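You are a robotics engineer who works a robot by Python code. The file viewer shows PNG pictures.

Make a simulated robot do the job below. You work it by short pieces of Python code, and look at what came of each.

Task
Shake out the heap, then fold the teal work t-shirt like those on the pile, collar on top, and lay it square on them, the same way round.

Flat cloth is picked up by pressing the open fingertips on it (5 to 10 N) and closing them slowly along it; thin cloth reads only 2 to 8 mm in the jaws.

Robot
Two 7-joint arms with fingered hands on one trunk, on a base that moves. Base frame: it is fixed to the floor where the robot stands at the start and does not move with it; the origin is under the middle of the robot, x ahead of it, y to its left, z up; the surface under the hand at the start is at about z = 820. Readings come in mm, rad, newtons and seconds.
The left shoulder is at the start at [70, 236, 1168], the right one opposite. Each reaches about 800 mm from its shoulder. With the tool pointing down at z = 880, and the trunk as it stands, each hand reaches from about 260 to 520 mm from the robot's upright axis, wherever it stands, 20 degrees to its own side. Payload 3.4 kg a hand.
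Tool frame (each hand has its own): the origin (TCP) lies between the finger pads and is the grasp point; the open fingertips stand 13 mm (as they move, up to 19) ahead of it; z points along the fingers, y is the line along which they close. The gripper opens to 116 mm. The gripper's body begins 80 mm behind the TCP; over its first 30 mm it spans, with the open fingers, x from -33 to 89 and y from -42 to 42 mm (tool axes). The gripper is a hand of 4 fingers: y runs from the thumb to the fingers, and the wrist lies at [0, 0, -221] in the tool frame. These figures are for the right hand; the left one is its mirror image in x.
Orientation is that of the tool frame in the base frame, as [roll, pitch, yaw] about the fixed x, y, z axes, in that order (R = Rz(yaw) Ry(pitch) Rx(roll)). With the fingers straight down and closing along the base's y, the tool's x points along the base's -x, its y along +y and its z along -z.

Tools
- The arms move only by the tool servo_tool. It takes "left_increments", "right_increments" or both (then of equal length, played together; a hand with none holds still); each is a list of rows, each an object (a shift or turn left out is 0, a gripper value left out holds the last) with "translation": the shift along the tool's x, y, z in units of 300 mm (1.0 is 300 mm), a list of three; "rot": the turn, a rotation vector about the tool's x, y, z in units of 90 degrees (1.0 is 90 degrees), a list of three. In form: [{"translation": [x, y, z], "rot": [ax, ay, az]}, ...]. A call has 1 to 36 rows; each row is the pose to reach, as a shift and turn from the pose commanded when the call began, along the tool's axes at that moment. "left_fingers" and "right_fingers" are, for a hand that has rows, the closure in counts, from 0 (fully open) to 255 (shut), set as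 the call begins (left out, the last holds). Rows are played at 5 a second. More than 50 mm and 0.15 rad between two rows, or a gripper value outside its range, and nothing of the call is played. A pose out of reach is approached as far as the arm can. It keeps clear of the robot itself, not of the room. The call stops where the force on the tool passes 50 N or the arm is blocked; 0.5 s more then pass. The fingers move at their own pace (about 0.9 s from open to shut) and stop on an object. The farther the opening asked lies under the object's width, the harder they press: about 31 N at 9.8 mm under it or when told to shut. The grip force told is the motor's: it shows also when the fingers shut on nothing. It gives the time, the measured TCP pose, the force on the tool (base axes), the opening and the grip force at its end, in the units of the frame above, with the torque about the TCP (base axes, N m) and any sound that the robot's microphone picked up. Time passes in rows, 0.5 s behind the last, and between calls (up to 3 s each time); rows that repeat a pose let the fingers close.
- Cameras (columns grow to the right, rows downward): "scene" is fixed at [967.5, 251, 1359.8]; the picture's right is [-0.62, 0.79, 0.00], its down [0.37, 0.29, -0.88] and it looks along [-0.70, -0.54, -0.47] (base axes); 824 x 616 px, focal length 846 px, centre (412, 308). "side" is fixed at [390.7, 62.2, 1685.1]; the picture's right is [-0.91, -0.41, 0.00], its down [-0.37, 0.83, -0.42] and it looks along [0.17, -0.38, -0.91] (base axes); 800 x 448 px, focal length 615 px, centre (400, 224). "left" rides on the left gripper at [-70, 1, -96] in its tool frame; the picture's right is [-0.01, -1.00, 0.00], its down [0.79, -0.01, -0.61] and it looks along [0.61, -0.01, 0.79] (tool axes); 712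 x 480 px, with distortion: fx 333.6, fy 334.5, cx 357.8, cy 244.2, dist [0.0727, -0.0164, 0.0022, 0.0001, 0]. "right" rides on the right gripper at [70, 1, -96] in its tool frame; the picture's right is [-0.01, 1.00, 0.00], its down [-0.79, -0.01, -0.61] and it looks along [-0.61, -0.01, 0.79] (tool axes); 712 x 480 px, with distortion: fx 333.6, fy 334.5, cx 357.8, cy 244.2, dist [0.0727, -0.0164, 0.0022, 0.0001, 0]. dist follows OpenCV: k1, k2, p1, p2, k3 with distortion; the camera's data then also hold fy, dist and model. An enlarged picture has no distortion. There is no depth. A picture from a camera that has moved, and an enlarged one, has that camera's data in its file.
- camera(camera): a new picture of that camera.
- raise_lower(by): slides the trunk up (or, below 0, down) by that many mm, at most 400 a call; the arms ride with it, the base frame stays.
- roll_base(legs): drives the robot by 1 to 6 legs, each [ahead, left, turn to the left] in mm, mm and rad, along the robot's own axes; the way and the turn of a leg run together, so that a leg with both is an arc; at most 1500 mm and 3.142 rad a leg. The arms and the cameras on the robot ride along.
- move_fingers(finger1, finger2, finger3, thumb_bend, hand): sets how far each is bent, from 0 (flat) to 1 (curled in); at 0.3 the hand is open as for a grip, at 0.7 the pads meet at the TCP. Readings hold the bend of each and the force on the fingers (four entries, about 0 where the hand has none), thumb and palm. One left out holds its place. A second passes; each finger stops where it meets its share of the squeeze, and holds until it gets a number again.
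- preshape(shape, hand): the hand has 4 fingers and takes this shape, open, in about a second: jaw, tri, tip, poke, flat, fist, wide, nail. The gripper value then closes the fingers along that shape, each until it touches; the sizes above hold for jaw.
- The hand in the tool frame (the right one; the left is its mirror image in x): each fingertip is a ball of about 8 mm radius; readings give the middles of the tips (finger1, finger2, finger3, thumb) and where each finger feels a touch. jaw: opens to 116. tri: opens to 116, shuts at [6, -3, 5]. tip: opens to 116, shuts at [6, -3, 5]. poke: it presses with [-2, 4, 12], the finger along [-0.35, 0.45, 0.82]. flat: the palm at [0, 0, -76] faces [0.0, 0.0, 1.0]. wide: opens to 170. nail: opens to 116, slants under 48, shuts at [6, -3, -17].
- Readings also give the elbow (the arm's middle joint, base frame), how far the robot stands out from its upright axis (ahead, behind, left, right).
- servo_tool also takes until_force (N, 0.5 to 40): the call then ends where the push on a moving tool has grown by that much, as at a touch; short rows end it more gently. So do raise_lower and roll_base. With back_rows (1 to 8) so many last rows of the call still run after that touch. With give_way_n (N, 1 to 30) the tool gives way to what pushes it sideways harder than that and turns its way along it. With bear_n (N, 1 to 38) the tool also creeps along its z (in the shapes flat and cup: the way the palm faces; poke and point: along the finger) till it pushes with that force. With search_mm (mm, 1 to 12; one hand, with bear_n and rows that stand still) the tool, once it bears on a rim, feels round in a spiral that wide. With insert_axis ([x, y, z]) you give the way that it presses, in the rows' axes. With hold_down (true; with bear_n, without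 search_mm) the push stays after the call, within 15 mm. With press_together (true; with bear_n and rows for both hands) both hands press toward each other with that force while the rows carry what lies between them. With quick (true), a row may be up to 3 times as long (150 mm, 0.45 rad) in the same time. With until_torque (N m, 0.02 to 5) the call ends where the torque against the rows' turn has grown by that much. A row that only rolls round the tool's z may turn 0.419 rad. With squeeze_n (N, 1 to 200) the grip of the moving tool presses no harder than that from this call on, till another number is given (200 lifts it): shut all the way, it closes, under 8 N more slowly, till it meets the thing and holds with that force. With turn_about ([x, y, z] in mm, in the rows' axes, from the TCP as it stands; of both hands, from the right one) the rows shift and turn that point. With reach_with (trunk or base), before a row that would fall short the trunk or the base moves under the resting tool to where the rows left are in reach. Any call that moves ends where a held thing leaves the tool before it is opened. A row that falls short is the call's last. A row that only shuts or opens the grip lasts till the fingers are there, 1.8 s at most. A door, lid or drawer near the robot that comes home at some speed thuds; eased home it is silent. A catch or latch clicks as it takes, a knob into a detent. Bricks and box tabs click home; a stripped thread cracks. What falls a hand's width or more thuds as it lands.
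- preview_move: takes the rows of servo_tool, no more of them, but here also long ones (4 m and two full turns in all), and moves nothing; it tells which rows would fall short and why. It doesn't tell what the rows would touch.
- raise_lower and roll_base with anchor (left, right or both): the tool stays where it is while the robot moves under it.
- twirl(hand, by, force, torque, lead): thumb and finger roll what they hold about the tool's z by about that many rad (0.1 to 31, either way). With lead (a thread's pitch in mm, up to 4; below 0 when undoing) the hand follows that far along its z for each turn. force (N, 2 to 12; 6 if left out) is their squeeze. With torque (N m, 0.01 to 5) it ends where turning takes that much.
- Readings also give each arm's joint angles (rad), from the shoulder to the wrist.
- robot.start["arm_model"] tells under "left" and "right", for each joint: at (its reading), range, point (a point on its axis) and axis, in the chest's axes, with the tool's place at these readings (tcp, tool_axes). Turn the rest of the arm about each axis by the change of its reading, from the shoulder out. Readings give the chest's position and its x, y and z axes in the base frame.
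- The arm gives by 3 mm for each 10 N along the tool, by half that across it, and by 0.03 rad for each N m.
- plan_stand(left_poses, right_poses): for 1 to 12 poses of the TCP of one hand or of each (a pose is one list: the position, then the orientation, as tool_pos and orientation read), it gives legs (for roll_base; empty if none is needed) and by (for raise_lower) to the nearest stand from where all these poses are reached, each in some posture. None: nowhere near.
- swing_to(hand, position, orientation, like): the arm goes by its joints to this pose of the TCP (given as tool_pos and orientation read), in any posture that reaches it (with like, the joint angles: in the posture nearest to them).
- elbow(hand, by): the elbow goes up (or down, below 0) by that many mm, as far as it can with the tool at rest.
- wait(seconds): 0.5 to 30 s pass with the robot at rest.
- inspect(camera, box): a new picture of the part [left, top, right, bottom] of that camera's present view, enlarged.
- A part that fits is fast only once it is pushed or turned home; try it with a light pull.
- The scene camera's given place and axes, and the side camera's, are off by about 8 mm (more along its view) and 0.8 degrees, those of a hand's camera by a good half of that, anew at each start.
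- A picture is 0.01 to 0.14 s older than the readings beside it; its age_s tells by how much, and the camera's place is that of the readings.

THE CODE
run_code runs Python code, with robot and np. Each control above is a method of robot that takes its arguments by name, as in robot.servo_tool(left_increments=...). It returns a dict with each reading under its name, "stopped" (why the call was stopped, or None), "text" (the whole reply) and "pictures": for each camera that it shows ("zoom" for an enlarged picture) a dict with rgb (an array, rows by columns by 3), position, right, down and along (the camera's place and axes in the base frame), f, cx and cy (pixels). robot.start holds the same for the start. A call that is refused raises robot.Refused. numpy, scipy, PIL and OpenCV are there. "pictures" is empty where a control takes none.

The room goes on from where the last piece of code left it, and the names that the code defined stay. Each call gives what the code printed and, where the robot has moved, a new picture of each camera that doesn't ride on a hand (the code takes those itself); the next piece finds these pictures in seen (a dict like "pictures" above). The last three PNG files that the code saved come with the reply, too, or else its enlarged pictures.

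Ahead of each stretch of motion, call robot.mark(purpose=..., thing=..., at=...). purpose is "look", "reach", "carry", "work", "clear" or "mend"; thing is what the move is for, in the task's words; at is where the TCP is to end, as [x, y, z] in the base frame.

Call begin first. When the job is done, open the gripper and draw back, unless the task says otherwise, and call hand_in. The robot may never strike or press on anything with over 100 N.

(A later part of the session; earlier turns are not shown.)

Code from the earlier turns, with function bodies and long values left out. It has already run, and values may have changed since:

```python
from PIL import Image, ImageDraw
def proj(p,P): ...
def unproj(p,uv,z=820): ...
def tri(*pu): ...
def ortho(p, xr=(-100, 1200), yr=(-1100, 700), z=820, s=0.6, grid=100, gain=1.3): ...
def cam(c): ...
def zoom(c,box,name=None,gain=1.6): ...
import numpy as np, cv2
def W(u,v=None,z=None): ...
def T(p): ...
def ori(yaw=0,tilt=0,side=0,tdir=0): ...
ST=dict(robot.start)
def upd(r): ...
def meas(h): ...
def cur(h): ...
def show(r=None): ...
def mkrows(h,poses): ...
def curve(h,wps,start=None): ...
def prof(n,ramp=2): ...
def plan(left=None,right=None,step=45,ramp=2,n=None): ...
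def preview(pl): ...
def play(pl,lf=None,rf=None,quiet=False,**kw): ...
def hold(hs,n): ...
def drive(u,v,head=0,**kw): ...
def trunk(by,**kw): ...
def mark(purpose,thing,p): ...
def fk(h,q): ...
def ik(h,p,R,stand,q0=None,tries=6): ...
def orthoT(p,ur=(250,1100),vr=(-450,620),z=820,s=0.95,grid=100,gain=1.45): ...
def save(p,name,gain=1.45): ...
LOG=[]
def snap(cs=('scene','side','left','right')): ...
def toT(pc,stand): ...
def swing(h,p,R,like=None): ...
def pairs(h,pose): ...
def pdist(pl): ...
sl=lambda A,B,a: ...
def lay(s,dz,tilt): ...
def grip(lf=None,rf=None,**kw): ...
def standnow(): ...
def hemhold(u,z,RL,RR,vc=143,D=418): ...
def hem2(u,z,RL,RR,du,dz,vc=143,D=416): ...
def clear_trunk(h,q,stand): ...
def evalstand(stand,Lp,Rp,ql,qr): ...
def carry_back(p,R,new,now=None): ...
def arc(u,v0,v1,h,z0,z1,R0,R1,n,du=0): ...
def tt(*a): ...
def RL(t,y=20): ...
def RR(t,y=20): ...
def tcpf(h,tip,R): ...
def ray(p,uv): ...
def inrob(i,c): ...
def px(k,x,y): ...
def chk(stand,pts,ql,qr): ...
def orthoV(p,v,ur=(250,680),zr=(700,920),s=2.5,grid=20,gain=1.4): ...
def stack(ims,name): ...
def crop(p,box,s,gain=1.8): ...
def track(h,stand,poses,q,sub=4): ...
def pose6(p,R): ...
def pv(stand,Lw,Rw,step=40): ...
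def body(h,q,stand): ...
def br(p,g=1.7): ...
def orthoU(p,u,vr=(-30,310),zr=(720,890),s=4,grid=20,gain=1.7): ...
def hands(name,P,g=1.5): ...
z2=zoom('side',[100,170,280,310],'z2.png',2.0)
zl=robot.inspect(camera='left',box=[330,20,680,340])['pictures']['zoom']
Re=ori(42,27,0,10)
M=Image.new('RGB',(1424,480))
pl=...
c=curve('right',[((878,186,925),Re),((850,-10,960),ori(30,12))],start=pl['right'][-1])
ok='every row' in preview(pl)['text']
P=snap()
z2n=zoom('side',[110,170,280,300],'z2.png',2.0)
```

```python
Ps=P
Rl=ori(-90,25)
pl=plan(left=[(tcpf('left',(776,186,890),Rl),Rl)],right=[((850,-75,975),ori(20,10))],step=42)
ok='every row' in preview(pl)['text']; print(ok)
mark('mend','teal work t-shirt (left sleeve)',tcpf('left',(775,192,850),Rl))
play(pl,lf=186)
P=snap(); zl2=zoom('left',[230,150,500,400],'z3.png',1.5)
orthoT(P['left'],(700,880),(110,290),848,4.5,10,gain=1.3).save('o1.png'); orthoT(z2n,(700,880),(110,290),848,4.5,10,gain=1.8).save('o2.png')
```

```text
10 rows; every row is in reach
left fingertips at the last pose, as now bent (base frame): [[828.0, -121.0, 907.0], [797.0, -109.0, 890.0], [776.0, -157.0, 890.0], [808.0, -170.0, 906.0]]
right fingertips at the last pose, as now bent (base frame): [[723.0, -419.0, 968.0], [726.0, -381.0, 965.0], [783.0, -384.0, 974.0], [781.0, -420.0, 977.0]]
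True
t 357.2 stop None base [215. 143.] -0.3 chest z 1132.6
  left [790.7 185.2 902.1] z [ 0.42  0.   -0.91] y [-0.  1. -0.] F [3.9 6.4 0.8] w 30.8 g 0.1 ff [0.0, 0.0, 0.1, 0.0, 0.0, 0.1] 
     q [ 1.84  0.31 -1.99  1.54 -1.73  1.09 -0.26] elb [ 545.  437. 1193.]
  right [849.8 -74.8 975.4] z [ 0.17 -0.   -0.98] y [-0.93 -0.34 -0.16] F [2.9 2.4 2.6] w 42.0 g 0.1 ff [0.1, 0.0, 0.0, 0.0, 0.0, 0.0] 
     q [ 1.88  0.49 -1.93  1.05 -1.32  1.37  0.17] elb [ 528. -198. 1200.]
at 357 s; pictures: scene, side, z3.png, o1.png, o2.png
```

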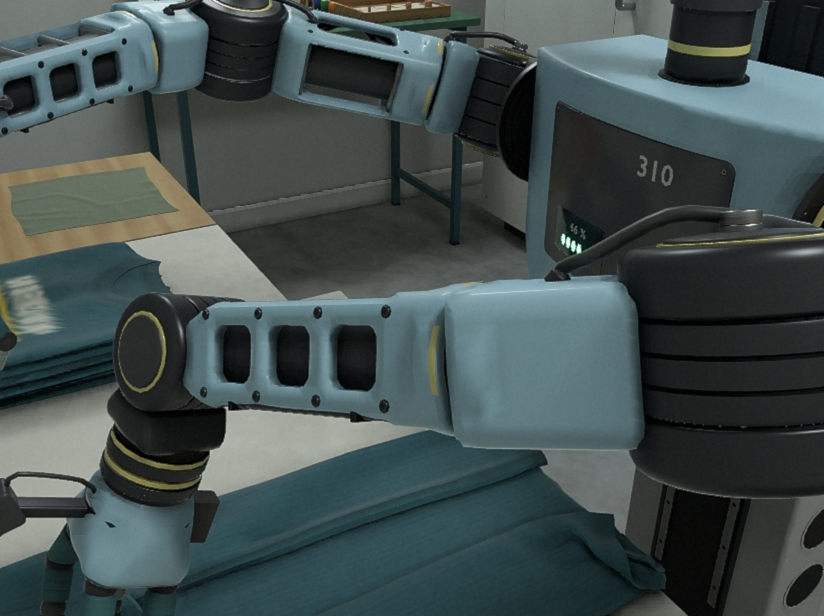

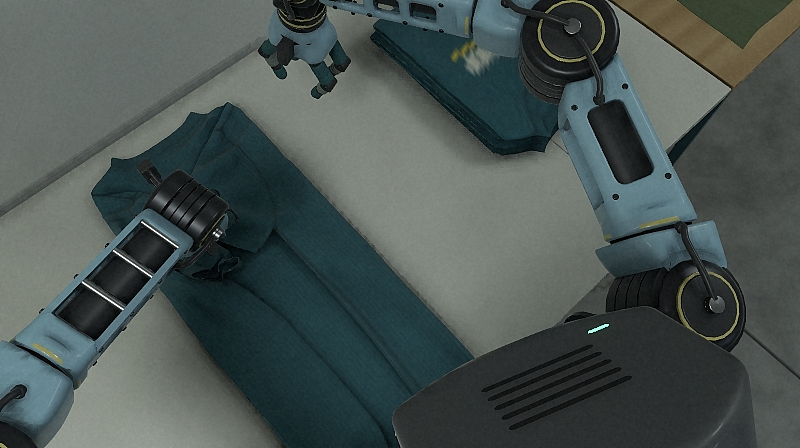

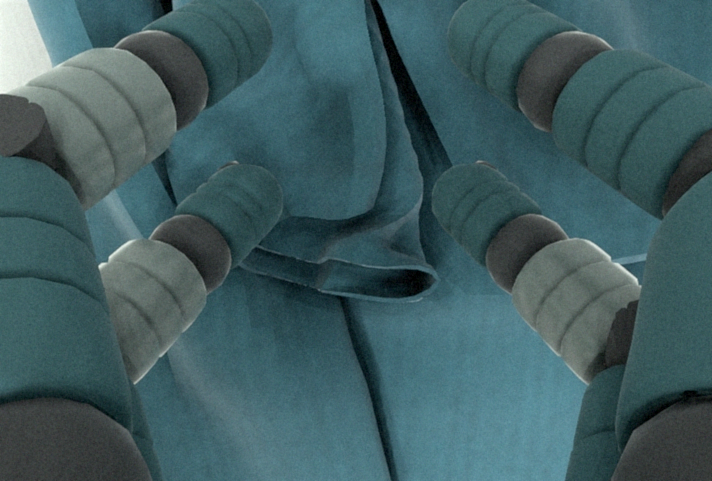

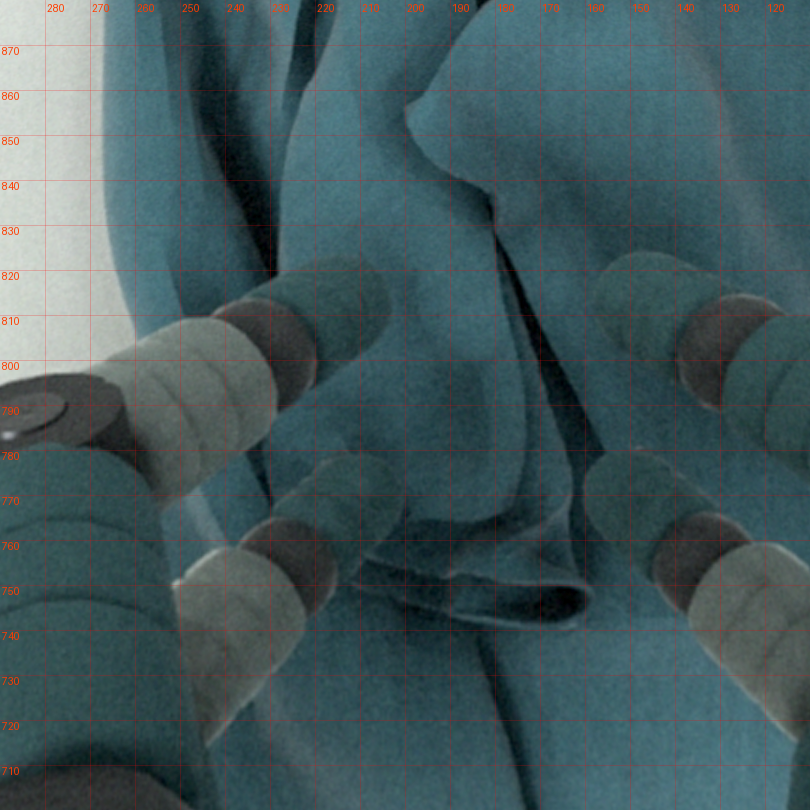

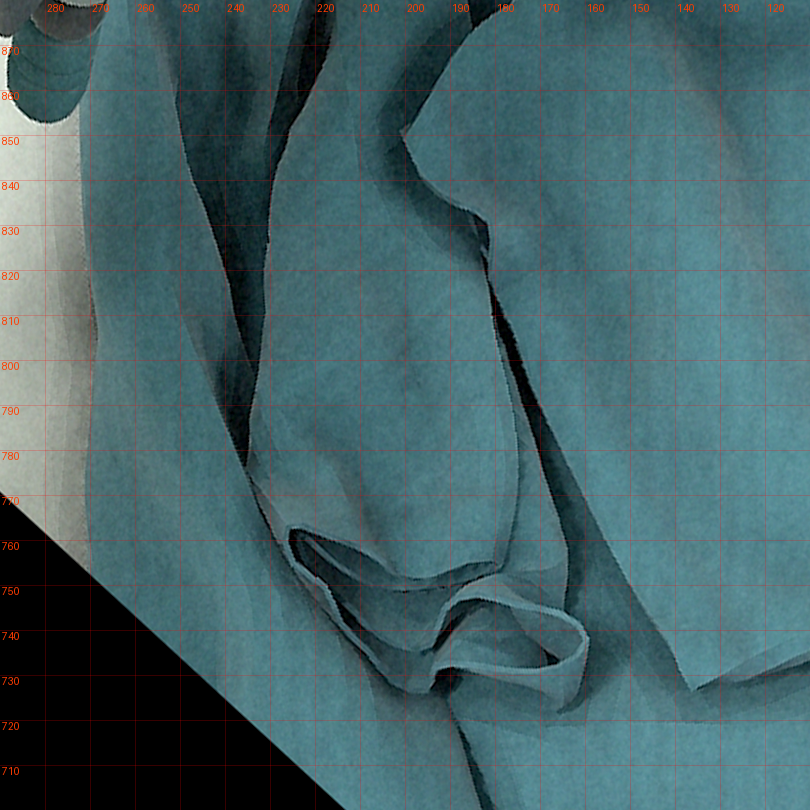

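```python
pl=plan(left=[(tcpf('left',(779,188.5,841.5),Rl),Rl)],n=3,ramp=1)
play(pl,quiet=True)
P=snap(); A=Image.fromarray(P['left']['rgb'])
pl=plan(left=[(tcpf('left',(779,196,841.5),Rl),Rl)],n=4,ramp=0); pl['left']+=[pl['left'][-1]]*3
play(pl,lf=255,quiet=True)
P=snap(); B=Image.fromarray(P['left']['rgb']); print(ST['left_gripper_width'])
pl=plan(left=[(tcpf('left',(785,200,885),Rl),Rl),(tcpf('left',(830,215,960),Rl),Rl)],step=32)
mark('mend','teal work t-shirt (left sleeve)',(880,90,875))
play(pl)
P=snap(); M=Image.new('RGB',(1424,960)); M.paste(A,(0,0)); M.paste(B,(712,0)); M.paste(Image.fromarray(P['left']['rgb']),(0,480)); M.paste(Image.fromarray(P['right']['rgb']),(712,480)); M.save('m.png')
zoom('side',[80,130,320,320],'z2.png',2.0)
```

```text
0.0
t 362.4 stop None base [215. 143.] -0.3 chest z 1133.0
  left [844.8 214.2 972.6] z [ 0.42 -0.   -0.91] y [-0.  1. -0.] F [3.7 5.6 0.5] w 0.0 g 31.3 ff [0.0, 0.1, 0.1, 0.0, 0.1, 0.0] 
     q [ 1.89  0.31 -1.91  1.3  -1.58  1.18 -0.56] elb [ 541.  436. 1208.]
  right [849.5 -74.7 975.7] z [ 0.17 -0.   -0.98] y [-0.93 -0.34 -0.16] F [2.9 2.2 1.8] w 42.0 g 0.1 ff [0.0, 0.0, 0.0, 0.1, 0.0, 0.0] 
     q [ 1.88  0.49 -1.93  1.06 -1.32  1.37  0.18] elb [ 529. -199. 1200.]
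at 364 s; pictures: scene, side, m.png, z2.png
```

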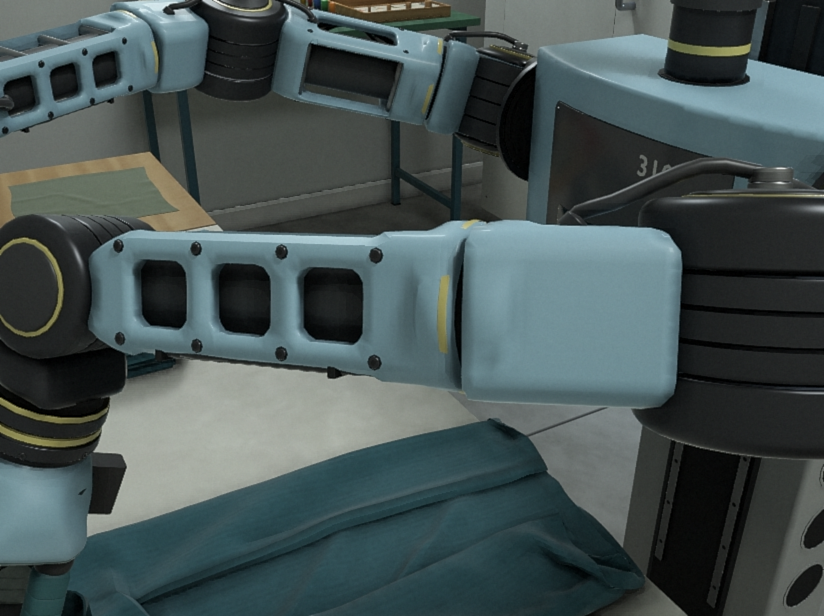

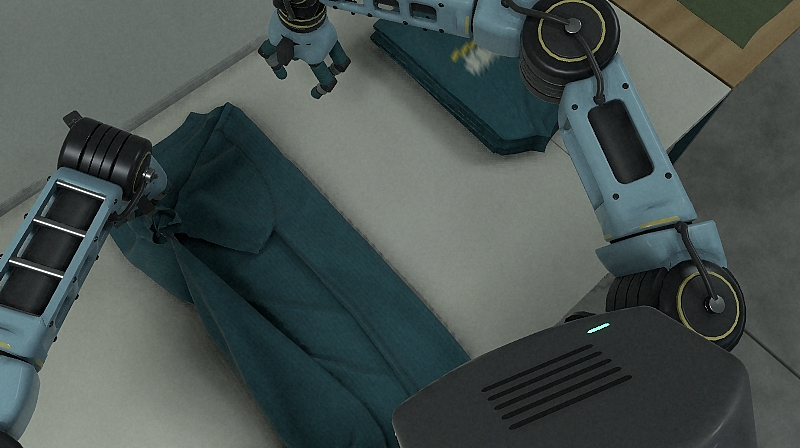

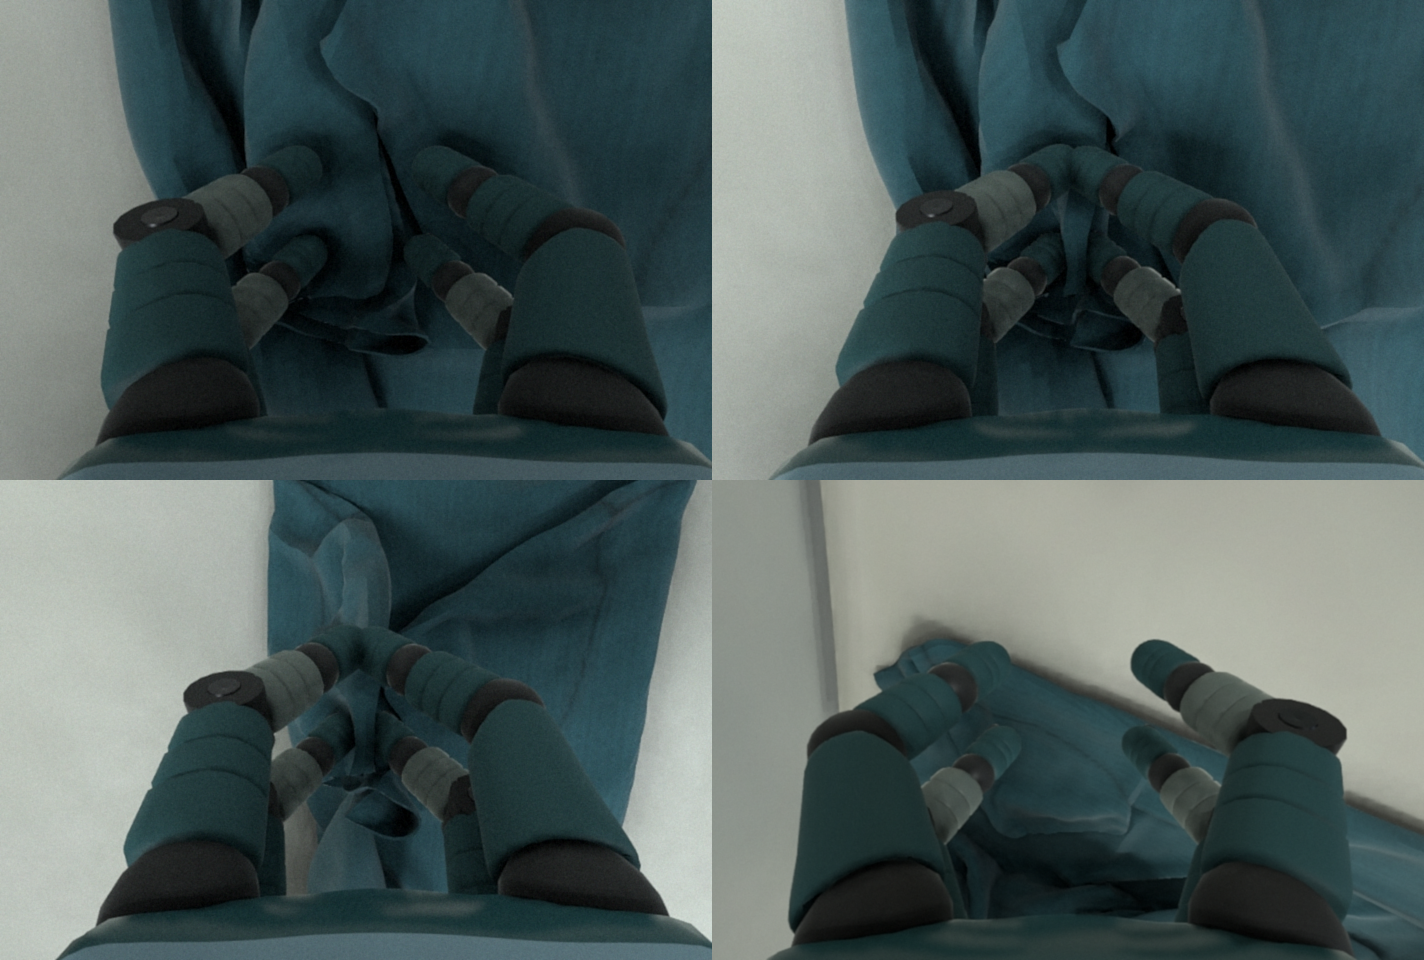

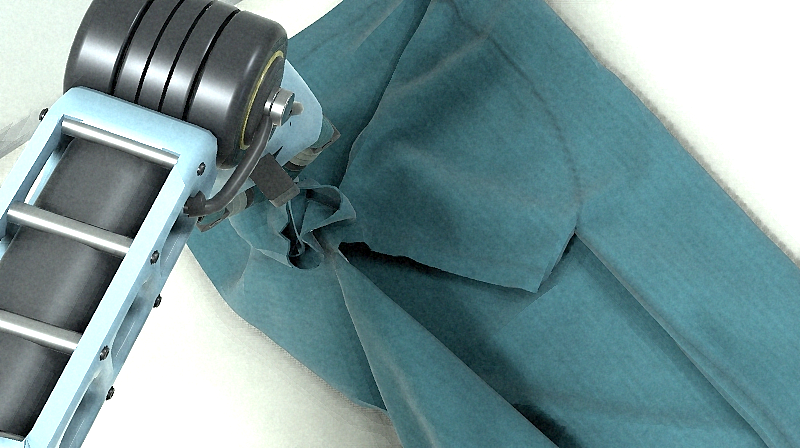

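```python
orthoT(P['side'],(300,1040),(-100,380),826,1.5,50).save('o1.png')
orthoT(P['scene'],(280,760),(-100,380),826,1.8,50).save('o2.png')
orthoT(LOG[-5][1]['scene'],(280,760),(-100,380),826,1.8,50).save('o3.png')
```

```text
at 364 s; pictures: o1.png, o2.png, o3.png
```

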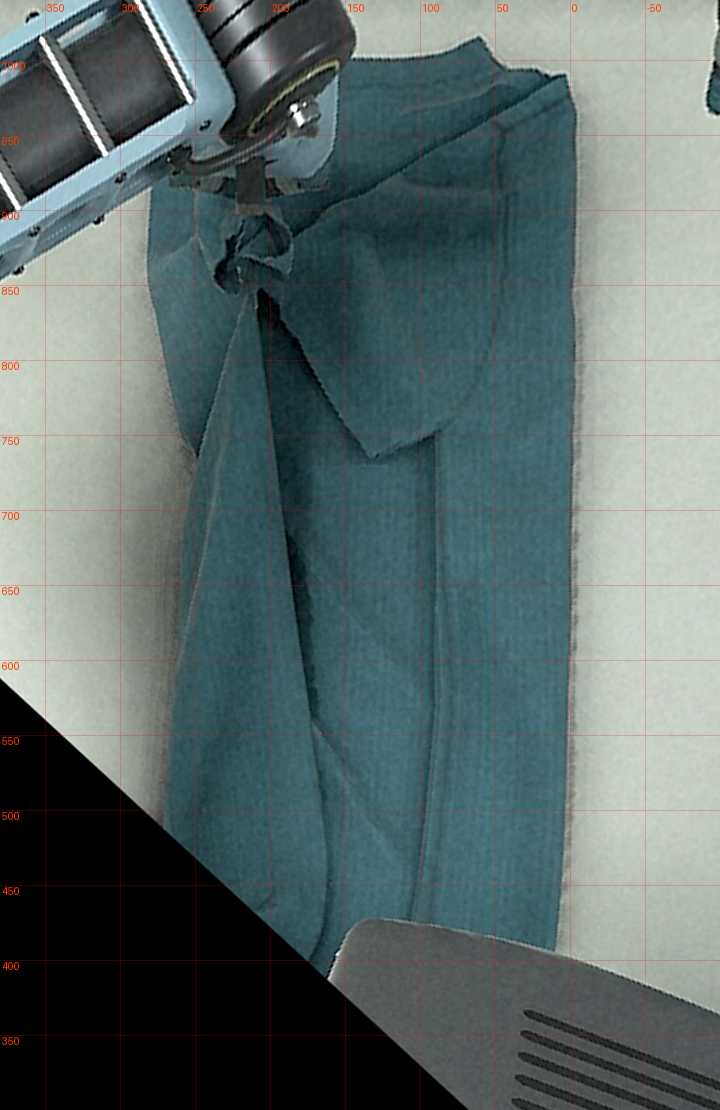

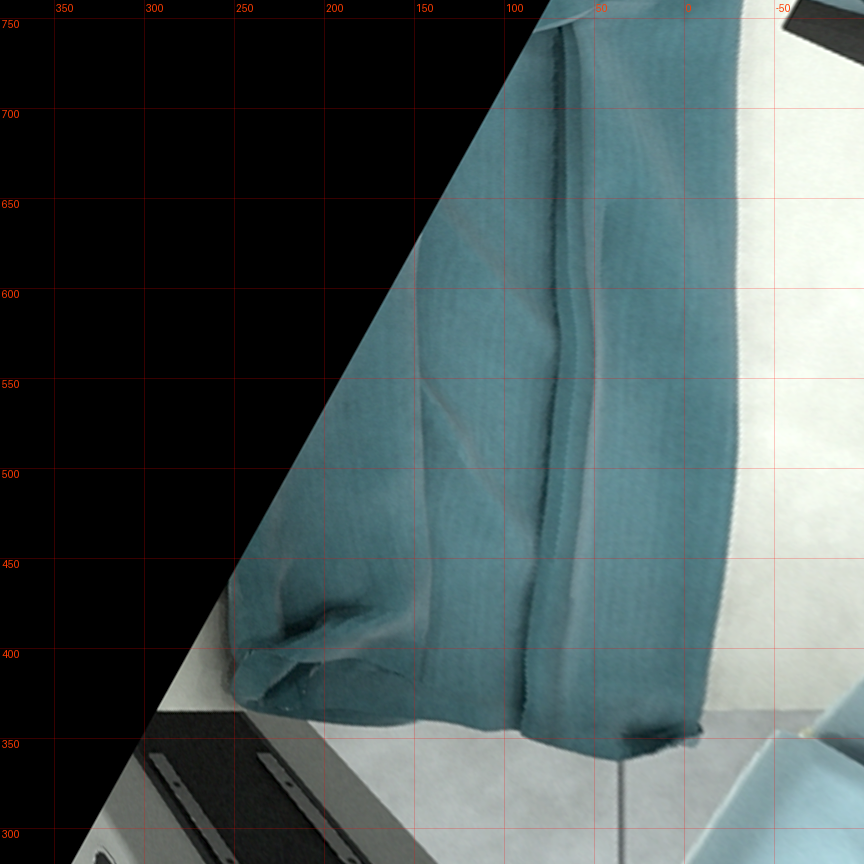

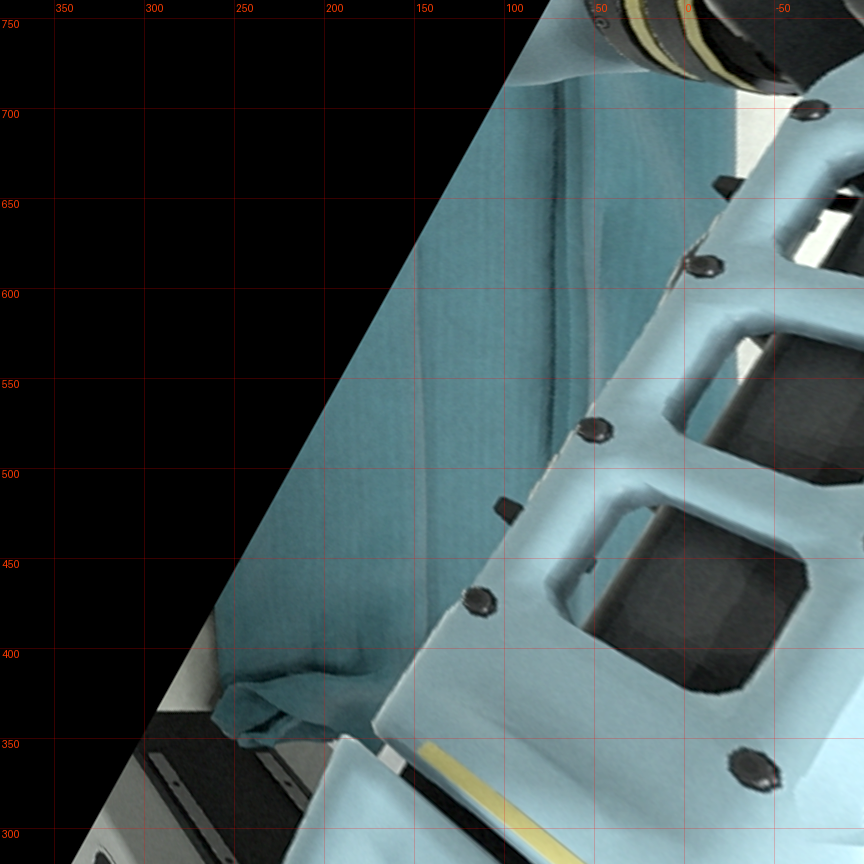

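```python
pl=plan(left=[(tcpf('left',(795,200,905),Rl),Rl),(tcpf('left',(778,176,866),Rl),Rl),(tcpf('left',(777,168,850),Rl),Rl)],step=32)
mark('mend','teal work t-shirt (left flap)',tcpf('left',(777,168,850),Rl))
play(pl,quiet=True)
pl={'left':[(W(tcpf('left',(777+du,168+dv,850+dz),Rl)),Rl) for du,dv,dz in((0,-3,0),(0,-7,0),(1,-11,0),(2,-15,1),(3,-18,2),(4,-20,4))]}
c=curve('left',[(tcpf('left',(785,152,890),Rl),Rl),(tcpf('left',(790,175,915),Rl),Rl)],start=pl['left'][-1])
for a in prof(4,1): pl['left'].append(c[0](a))
play(pl,lf=180)
P=snap()
orthoT(P['left'],(690,910),(90,310),840,4,10,gain=1.3).save('o1.png'); z2n=zoom('side',[110,170,290,320],'z2.png',2.0); orthoT(P['side'],(560,1040),(-100,380),830,2,50).save('o2.png')
```

```text
t 368.3 stop None base [215. 143.] -0.3 chest z 1132.6
  left [805.1 174.6 927.2] z [ 0.42 -0.   -0.91] y [-0.  1. -0.] F [4.4 6.1 0.1] w 35.5 g 0.1 ff [0.0, 0.0, 0.0, 0.1, 0.0, 0.0] 
     q [ 1.86  0.26 -1.96  1.44 -1.67  1.13 -0.34] elb [ 545.  424. 1199.]
  right [849.5 -74.9 975.6] z [ 0.17 -0.   -0.98] y [-0.93 -0.34 -0.16] F [2.9 3.4 2.4] w 42.0 g 0.0 ff [0.0, 0.0, 0.0, 0.0, 0.0, 0.1] 
     q [ 1.88  0.49 -1.93  1.06 -1.32  1.37  0.17] elb [ 528. -198. 1200.]
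at 368 s; pictures: scene, side, o1.png, z2.png, o2.png
```

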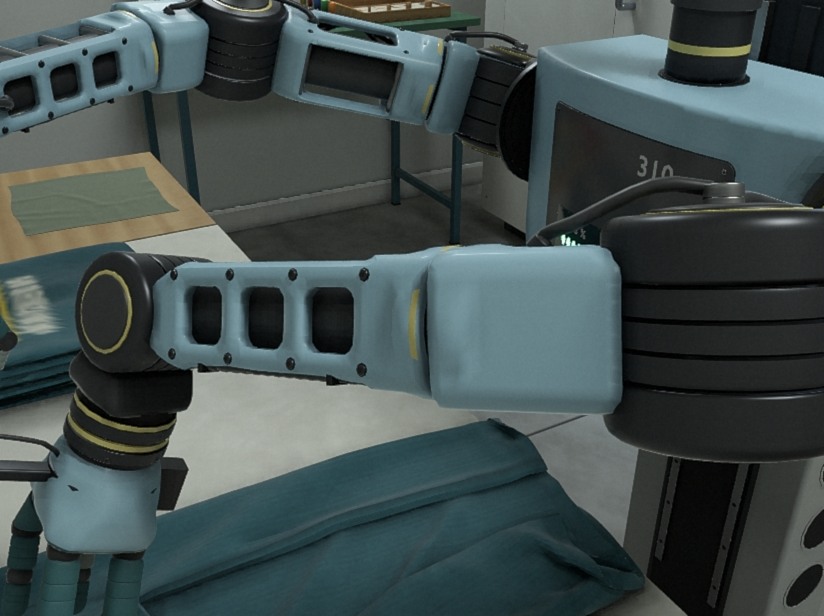

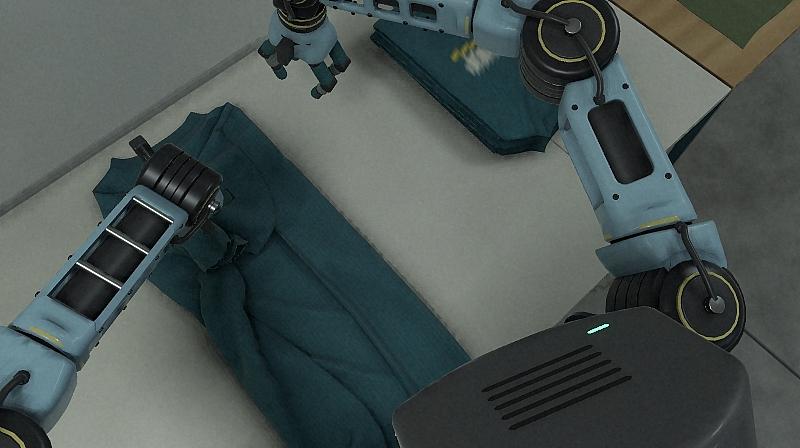

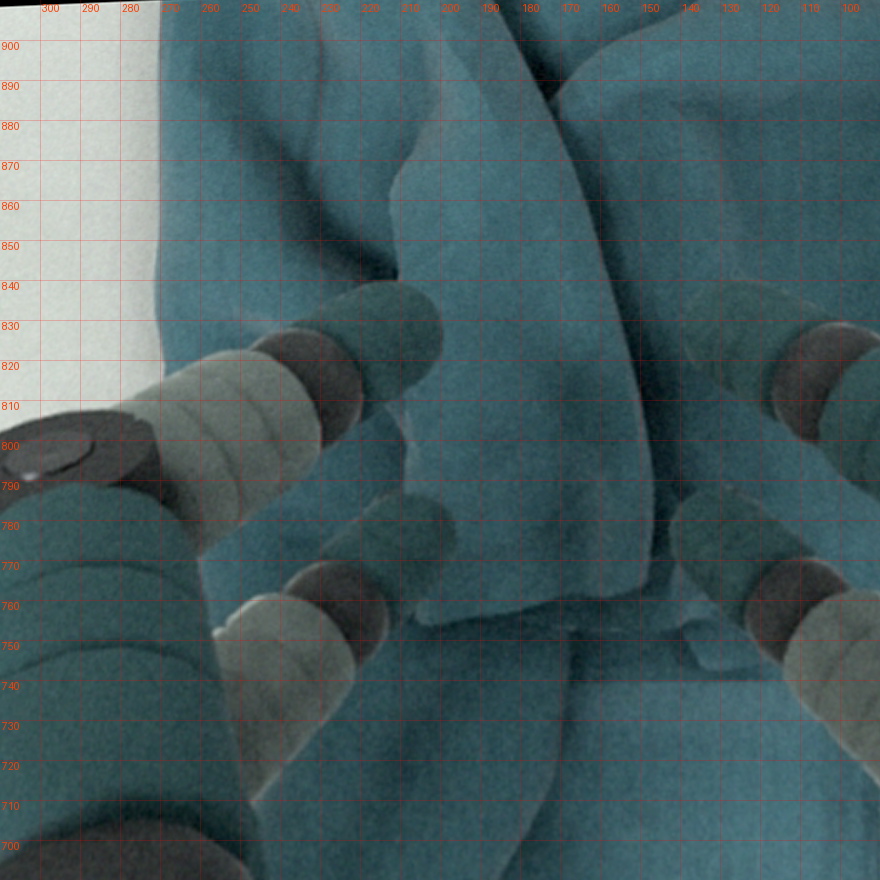

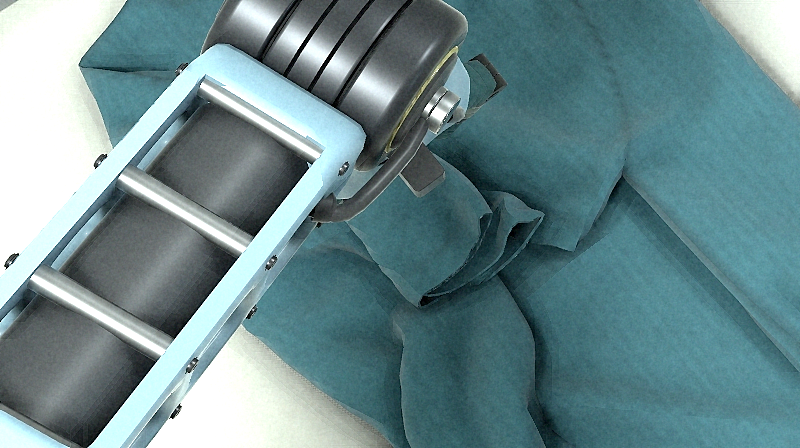

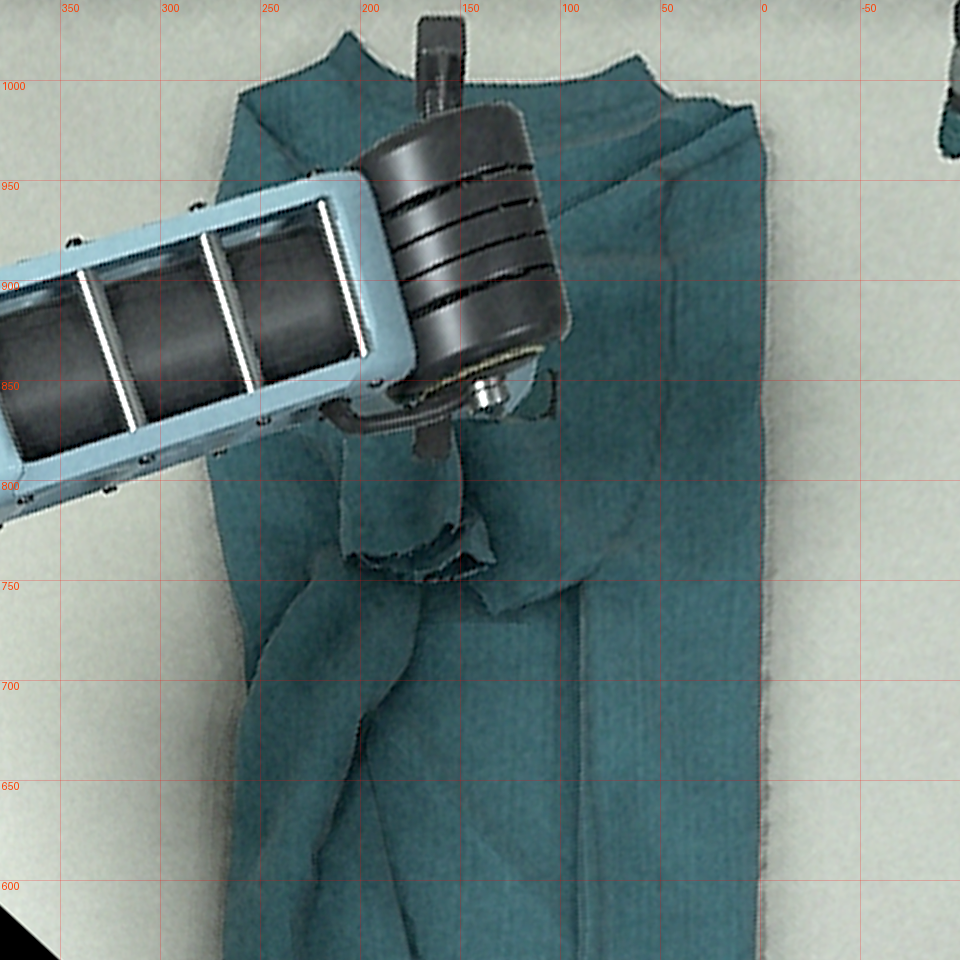

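```python
print(proj(P['right'],W(790,150,855)[None]))
zr=zoom('right',[230,250,450,400],'z3.png',1.6); zl=zoom('left',[280,100,460,300],'z1.png',1.5)
zs=zoom('side',[190,210,270,290],'z2.png',2.0)
```

```text
[[358.30332601 360.78841676]]
at 368 s; pictures: z3.png, z1.png, z2.png
```

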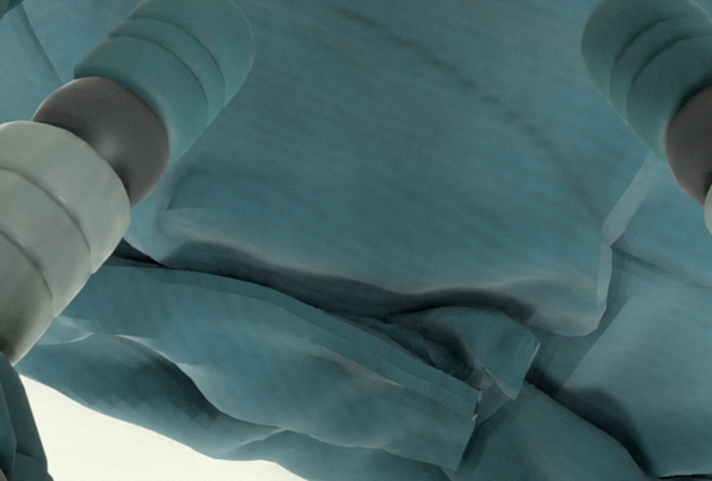

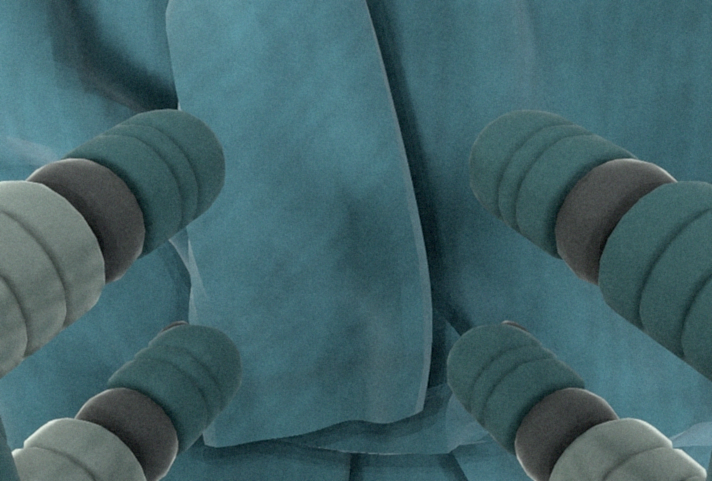

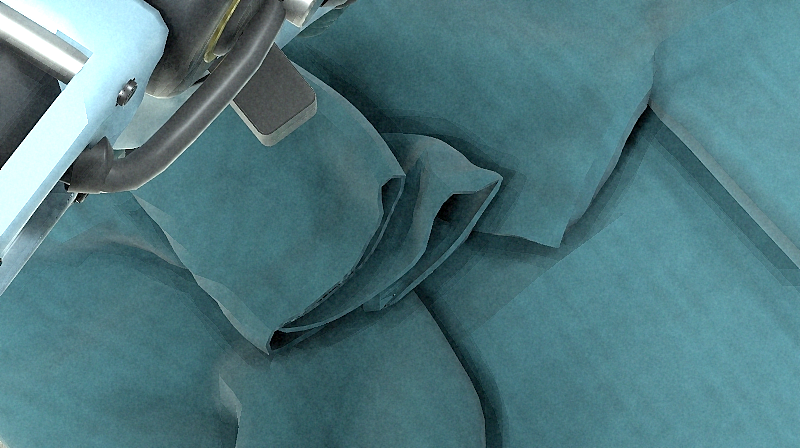

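```python
for nm,a in(('top corner',((zs,(404,177)),(zl,(422,412)),(zr,(478,390)))),('fold',((zs,(268,353)),(zl,(205,446)),(zr,(458,470)))),('underarm',((zs,(501,177)),(zr,(540,344))))):
    X,e=tri(*a); print(nm,T(X).round(),e)
# edge profile: intersect left-cam edge points with the right-cam edge curve
EL=[(430,330),(428,280),(418,200),(400,120),(385,60),(368,0)]; ER=np.array([(478,390),(440,370),(400,346),(350,322),(300,300),(250,282),(200,272),(150,265)],float)
from scipy.interpolate import interp1d
f=interp1d(np.arange(len(ER)),ER,axis=0)
for e in EL:
    best=min(((max(tri((zl,e),(zr,tuple(f(t))))[1]),t) for t in np.linspace(0,len(ER)-1,140)))
    print(T(tri((zl,e),(zr,tuple(f(best[1]))))[0]).round(),best[0])
```

```text
top corner [766. 152. 854.] [2.7, 2.9, 2.0]
fold [753. 207. 847.] [2.7, 3.7, 2.8]
underarm [752. 134. 844.] [1.4, 1.4]
[789. 149. 855.] 0.1
[800. 150. 852.] 0.1
[819. 152. 848.] 0.2
[838. 157. 844.] 0.2
[851. 161. 842.] 0.2
[864. 165. 841.] 0.1
at 368 s; pictures: none, as the robot has not moved
```

```python
mark('mend','teal work t-shirt (left sleeve)',tcpf('left',(797,168,851),Rl))
pl=plan(left=[(tcpf('left',(797,162,875),Rl),Rl),(tcpf('left',(797,162,851),Rl),Rl)],n=5,ramp=1)
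play(pl,lf=186,quiet=True)
P=snap(); A=Image.fromarray(P['left']['rgb'])
pl=plan(left=[(tcpf('left',(797,169,851),Rl),Rl)],n=4,ramp=0); pl['left']+=[pl['left'][-1]]*3
play(pl,lf=255,quiet=True)
P=snap(); B=Image.fromarray(P['left']['rgb']); print(ST['left_gripper_width'])
pl=plan(left=[(tcpf('left',(806,160,890),Rl),Rl)],n=3,ramp=1)
play(pl)
P=snap(); M=Image.new('RGB',(1424,960)); M.paste(A,(0,0)); M.paste(B,(712,0)); M.paste(Image.fromarray(P['left']['rgb']),(0,480)); M.paste(br(robot.inspect(camera='right',box=[230,250,450,420])['pictures']['zoom'],1.3),(712,480)); M.save('m.png')
zoom('side',[150,180,290,310],'z2.png',2.0)
```

```text
0.0
t 373.4 stop None base [215. 143.] -0.3 chest z 1132.6
  left [821.4 159.2 902.2] z [ 0.42  0.   -0.91] y [-0.  1. -0.] F [4.2 6.  0.9] w 0.0 g 31.2 ff [0.0, 0.0, 0.1, 0.0, 0.1, 0.1] 
     q [ 1.78  0.18 -1.96  1.3  -1.69  1.1  -0.37] elb [ 552.  401. 1179.]
  right [849.6 -75.  975.6] z [ 0.17 -0.   -0.98] y [-0.93 -0.34 -0.16] F [3.5 2.5 2.1] w 42.0 g 0.0 ff [0.0, 0.0, 0.0, 0.0, 0.0, 0.0] 
     q [ 1.88  0.49 -1.93  1.06 -1.32  1.37  0.17] elb [ 528. -198. 1200.]
at 375 s; pictures: scene, side, m.png, z2.png
```

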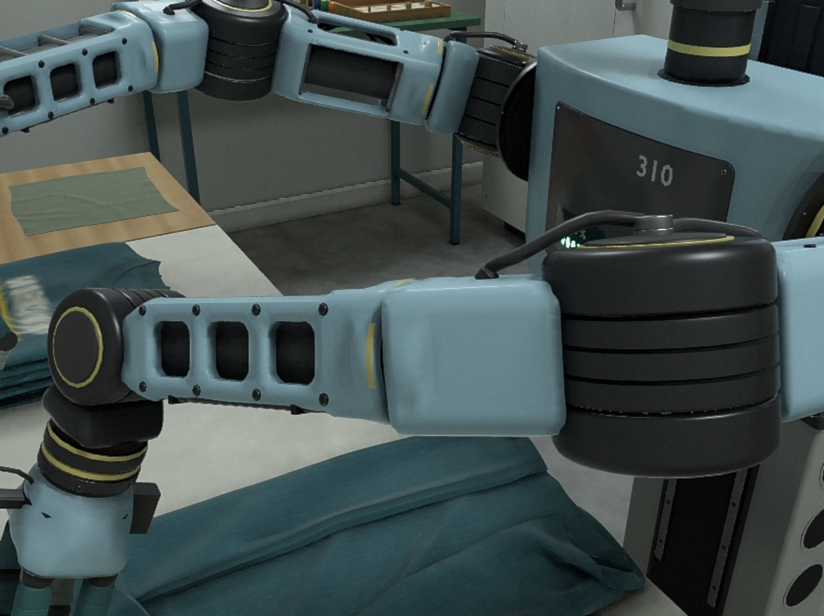

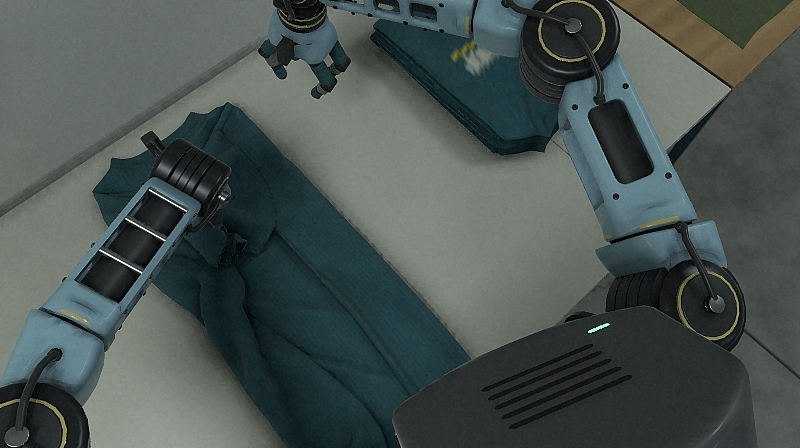

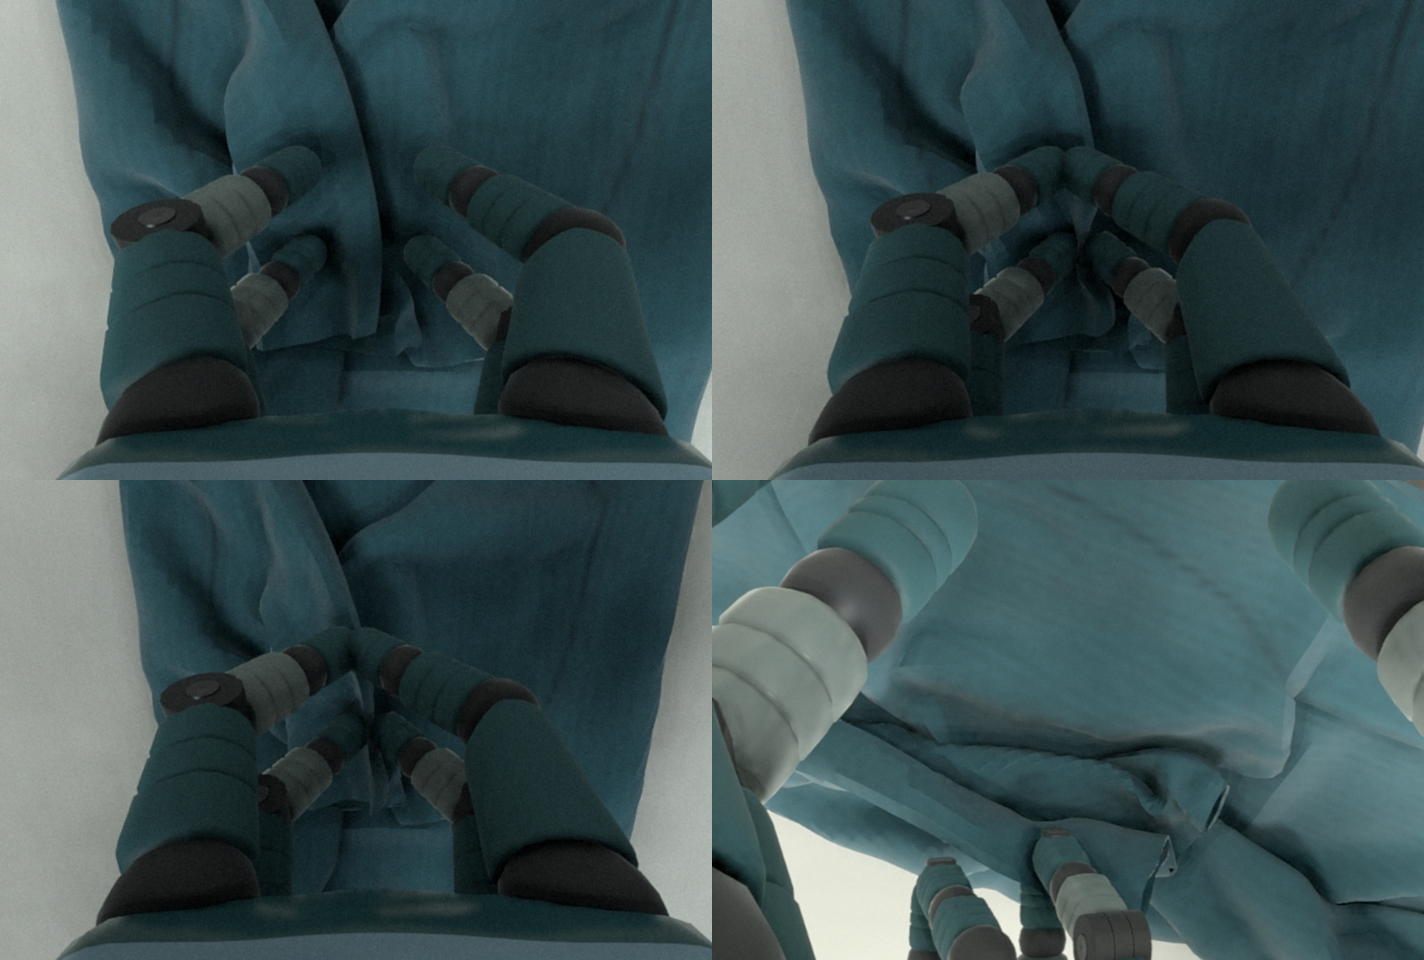

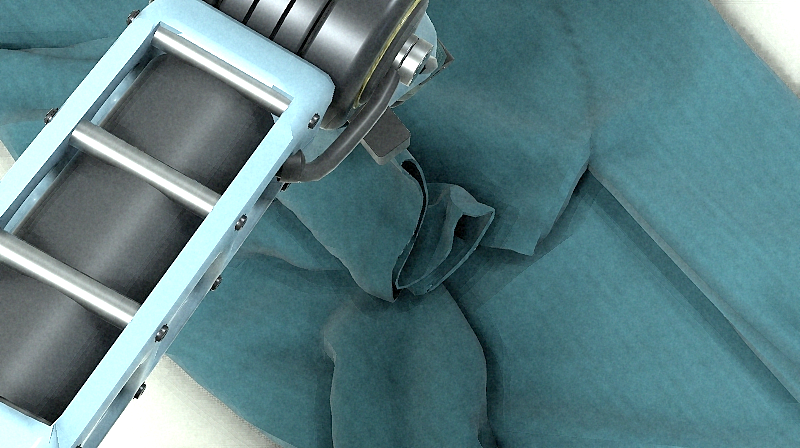

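```python
show()
Rm=ori(-70,27,0,-8); Rn=ori(-50,32,0,-15)
pl=plan(left=[(tcpf('left',(845,130,912),Rm),Rm),(tcpf('left',(872,94,876),Rn),Rn)],step=28)
ok='every row' in preview(pl)['text']; print(ok)
if ok:
    mark('mend','teal work t-shirt (left sleeve)',tcpf('left',(872,94,876),Rn))
    play(pl)
P=snap(); M=Image.new('RGB',(1424,480)); M.paste(Image.fromarray(P['left']['rgb']),(0,0)); M.paste(Image.fromarray(P['right']['rgb']),(712,0)); M.save('m.png')
orthoT(P['side'],(400,1040),(-100,380),830,1.6,50).save('o1.png')
```

```text
t 373.4 stop None base [215. 143.] -0.3 chest z 1132.6
  left [821.4 159.2 902.2] z [ 0.42  0.   -0.91] y [-0.  1. -0.] F [4.2 6.  0.9] w 0.0 g 31.2 ff [0.0, 0.0, 0.1, 0.0, 0.1, 0.1] 
     q [ 1.78  0.18 -1.96  1.3  -1.69  1.1  -0.37] elb [ 552.  401. 1179.]
  right [849.6 -75.  975.6] z [ 0.17 -0.   -0.98] y [-0.93 -0.34 -0.16] F [3.5 2.5 2.1] w 42.0 g 0.0 ff [0.0, 0.0, 0.0, 0.0, 0.0, 0.0] 
     q [ 1.88  0.49 -1.93  1.06 -1.32  1.37  0.17] elb [ 528. -198. 1200.]
11 rows; every row is in reach
left fingertips at the last pose, as now bent (base frame): [[871.0, -232.0, 884.0], [839.0, -250.0, 872.0], [841.0, -263.0, 879.0], [872.0, -240.0, 888.0]]
True
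t 380.1 stop None base [215. 143.] -0.3 chest z 1132.6
  left [882.8 106.6 885.7] z [ 0.51 -0.13 -0.85] y [-0.52  0.74 -0.43] F [2.7 3.7 0.1] w 0.0 g 31.1 ff [0.0, 0.0, 0.0, 0.1, 0.0, 0.1] 
     q [ 1.62 -0.01 -1.9   0.91 -1.73  0.92  0.18] elb [ 556.  349. 1137.]
  right [849.5 -75.2 975.6] z [ 0.17 -0.   -0.98] y [-0.93 -0.34 -0.16] F [3.5 3.  1.5] w 42.0 g 0.1 ff [0.1, 0.0, 0.0, 0.0, 0.1, 0.0] 
     q [ 1.88  0.49 -1.93  1.06 -1.32  1.37  0.18] elb [ 529. -199. 1200.]
at 380 s; pictures: scene, side, m.png, o1.png
```

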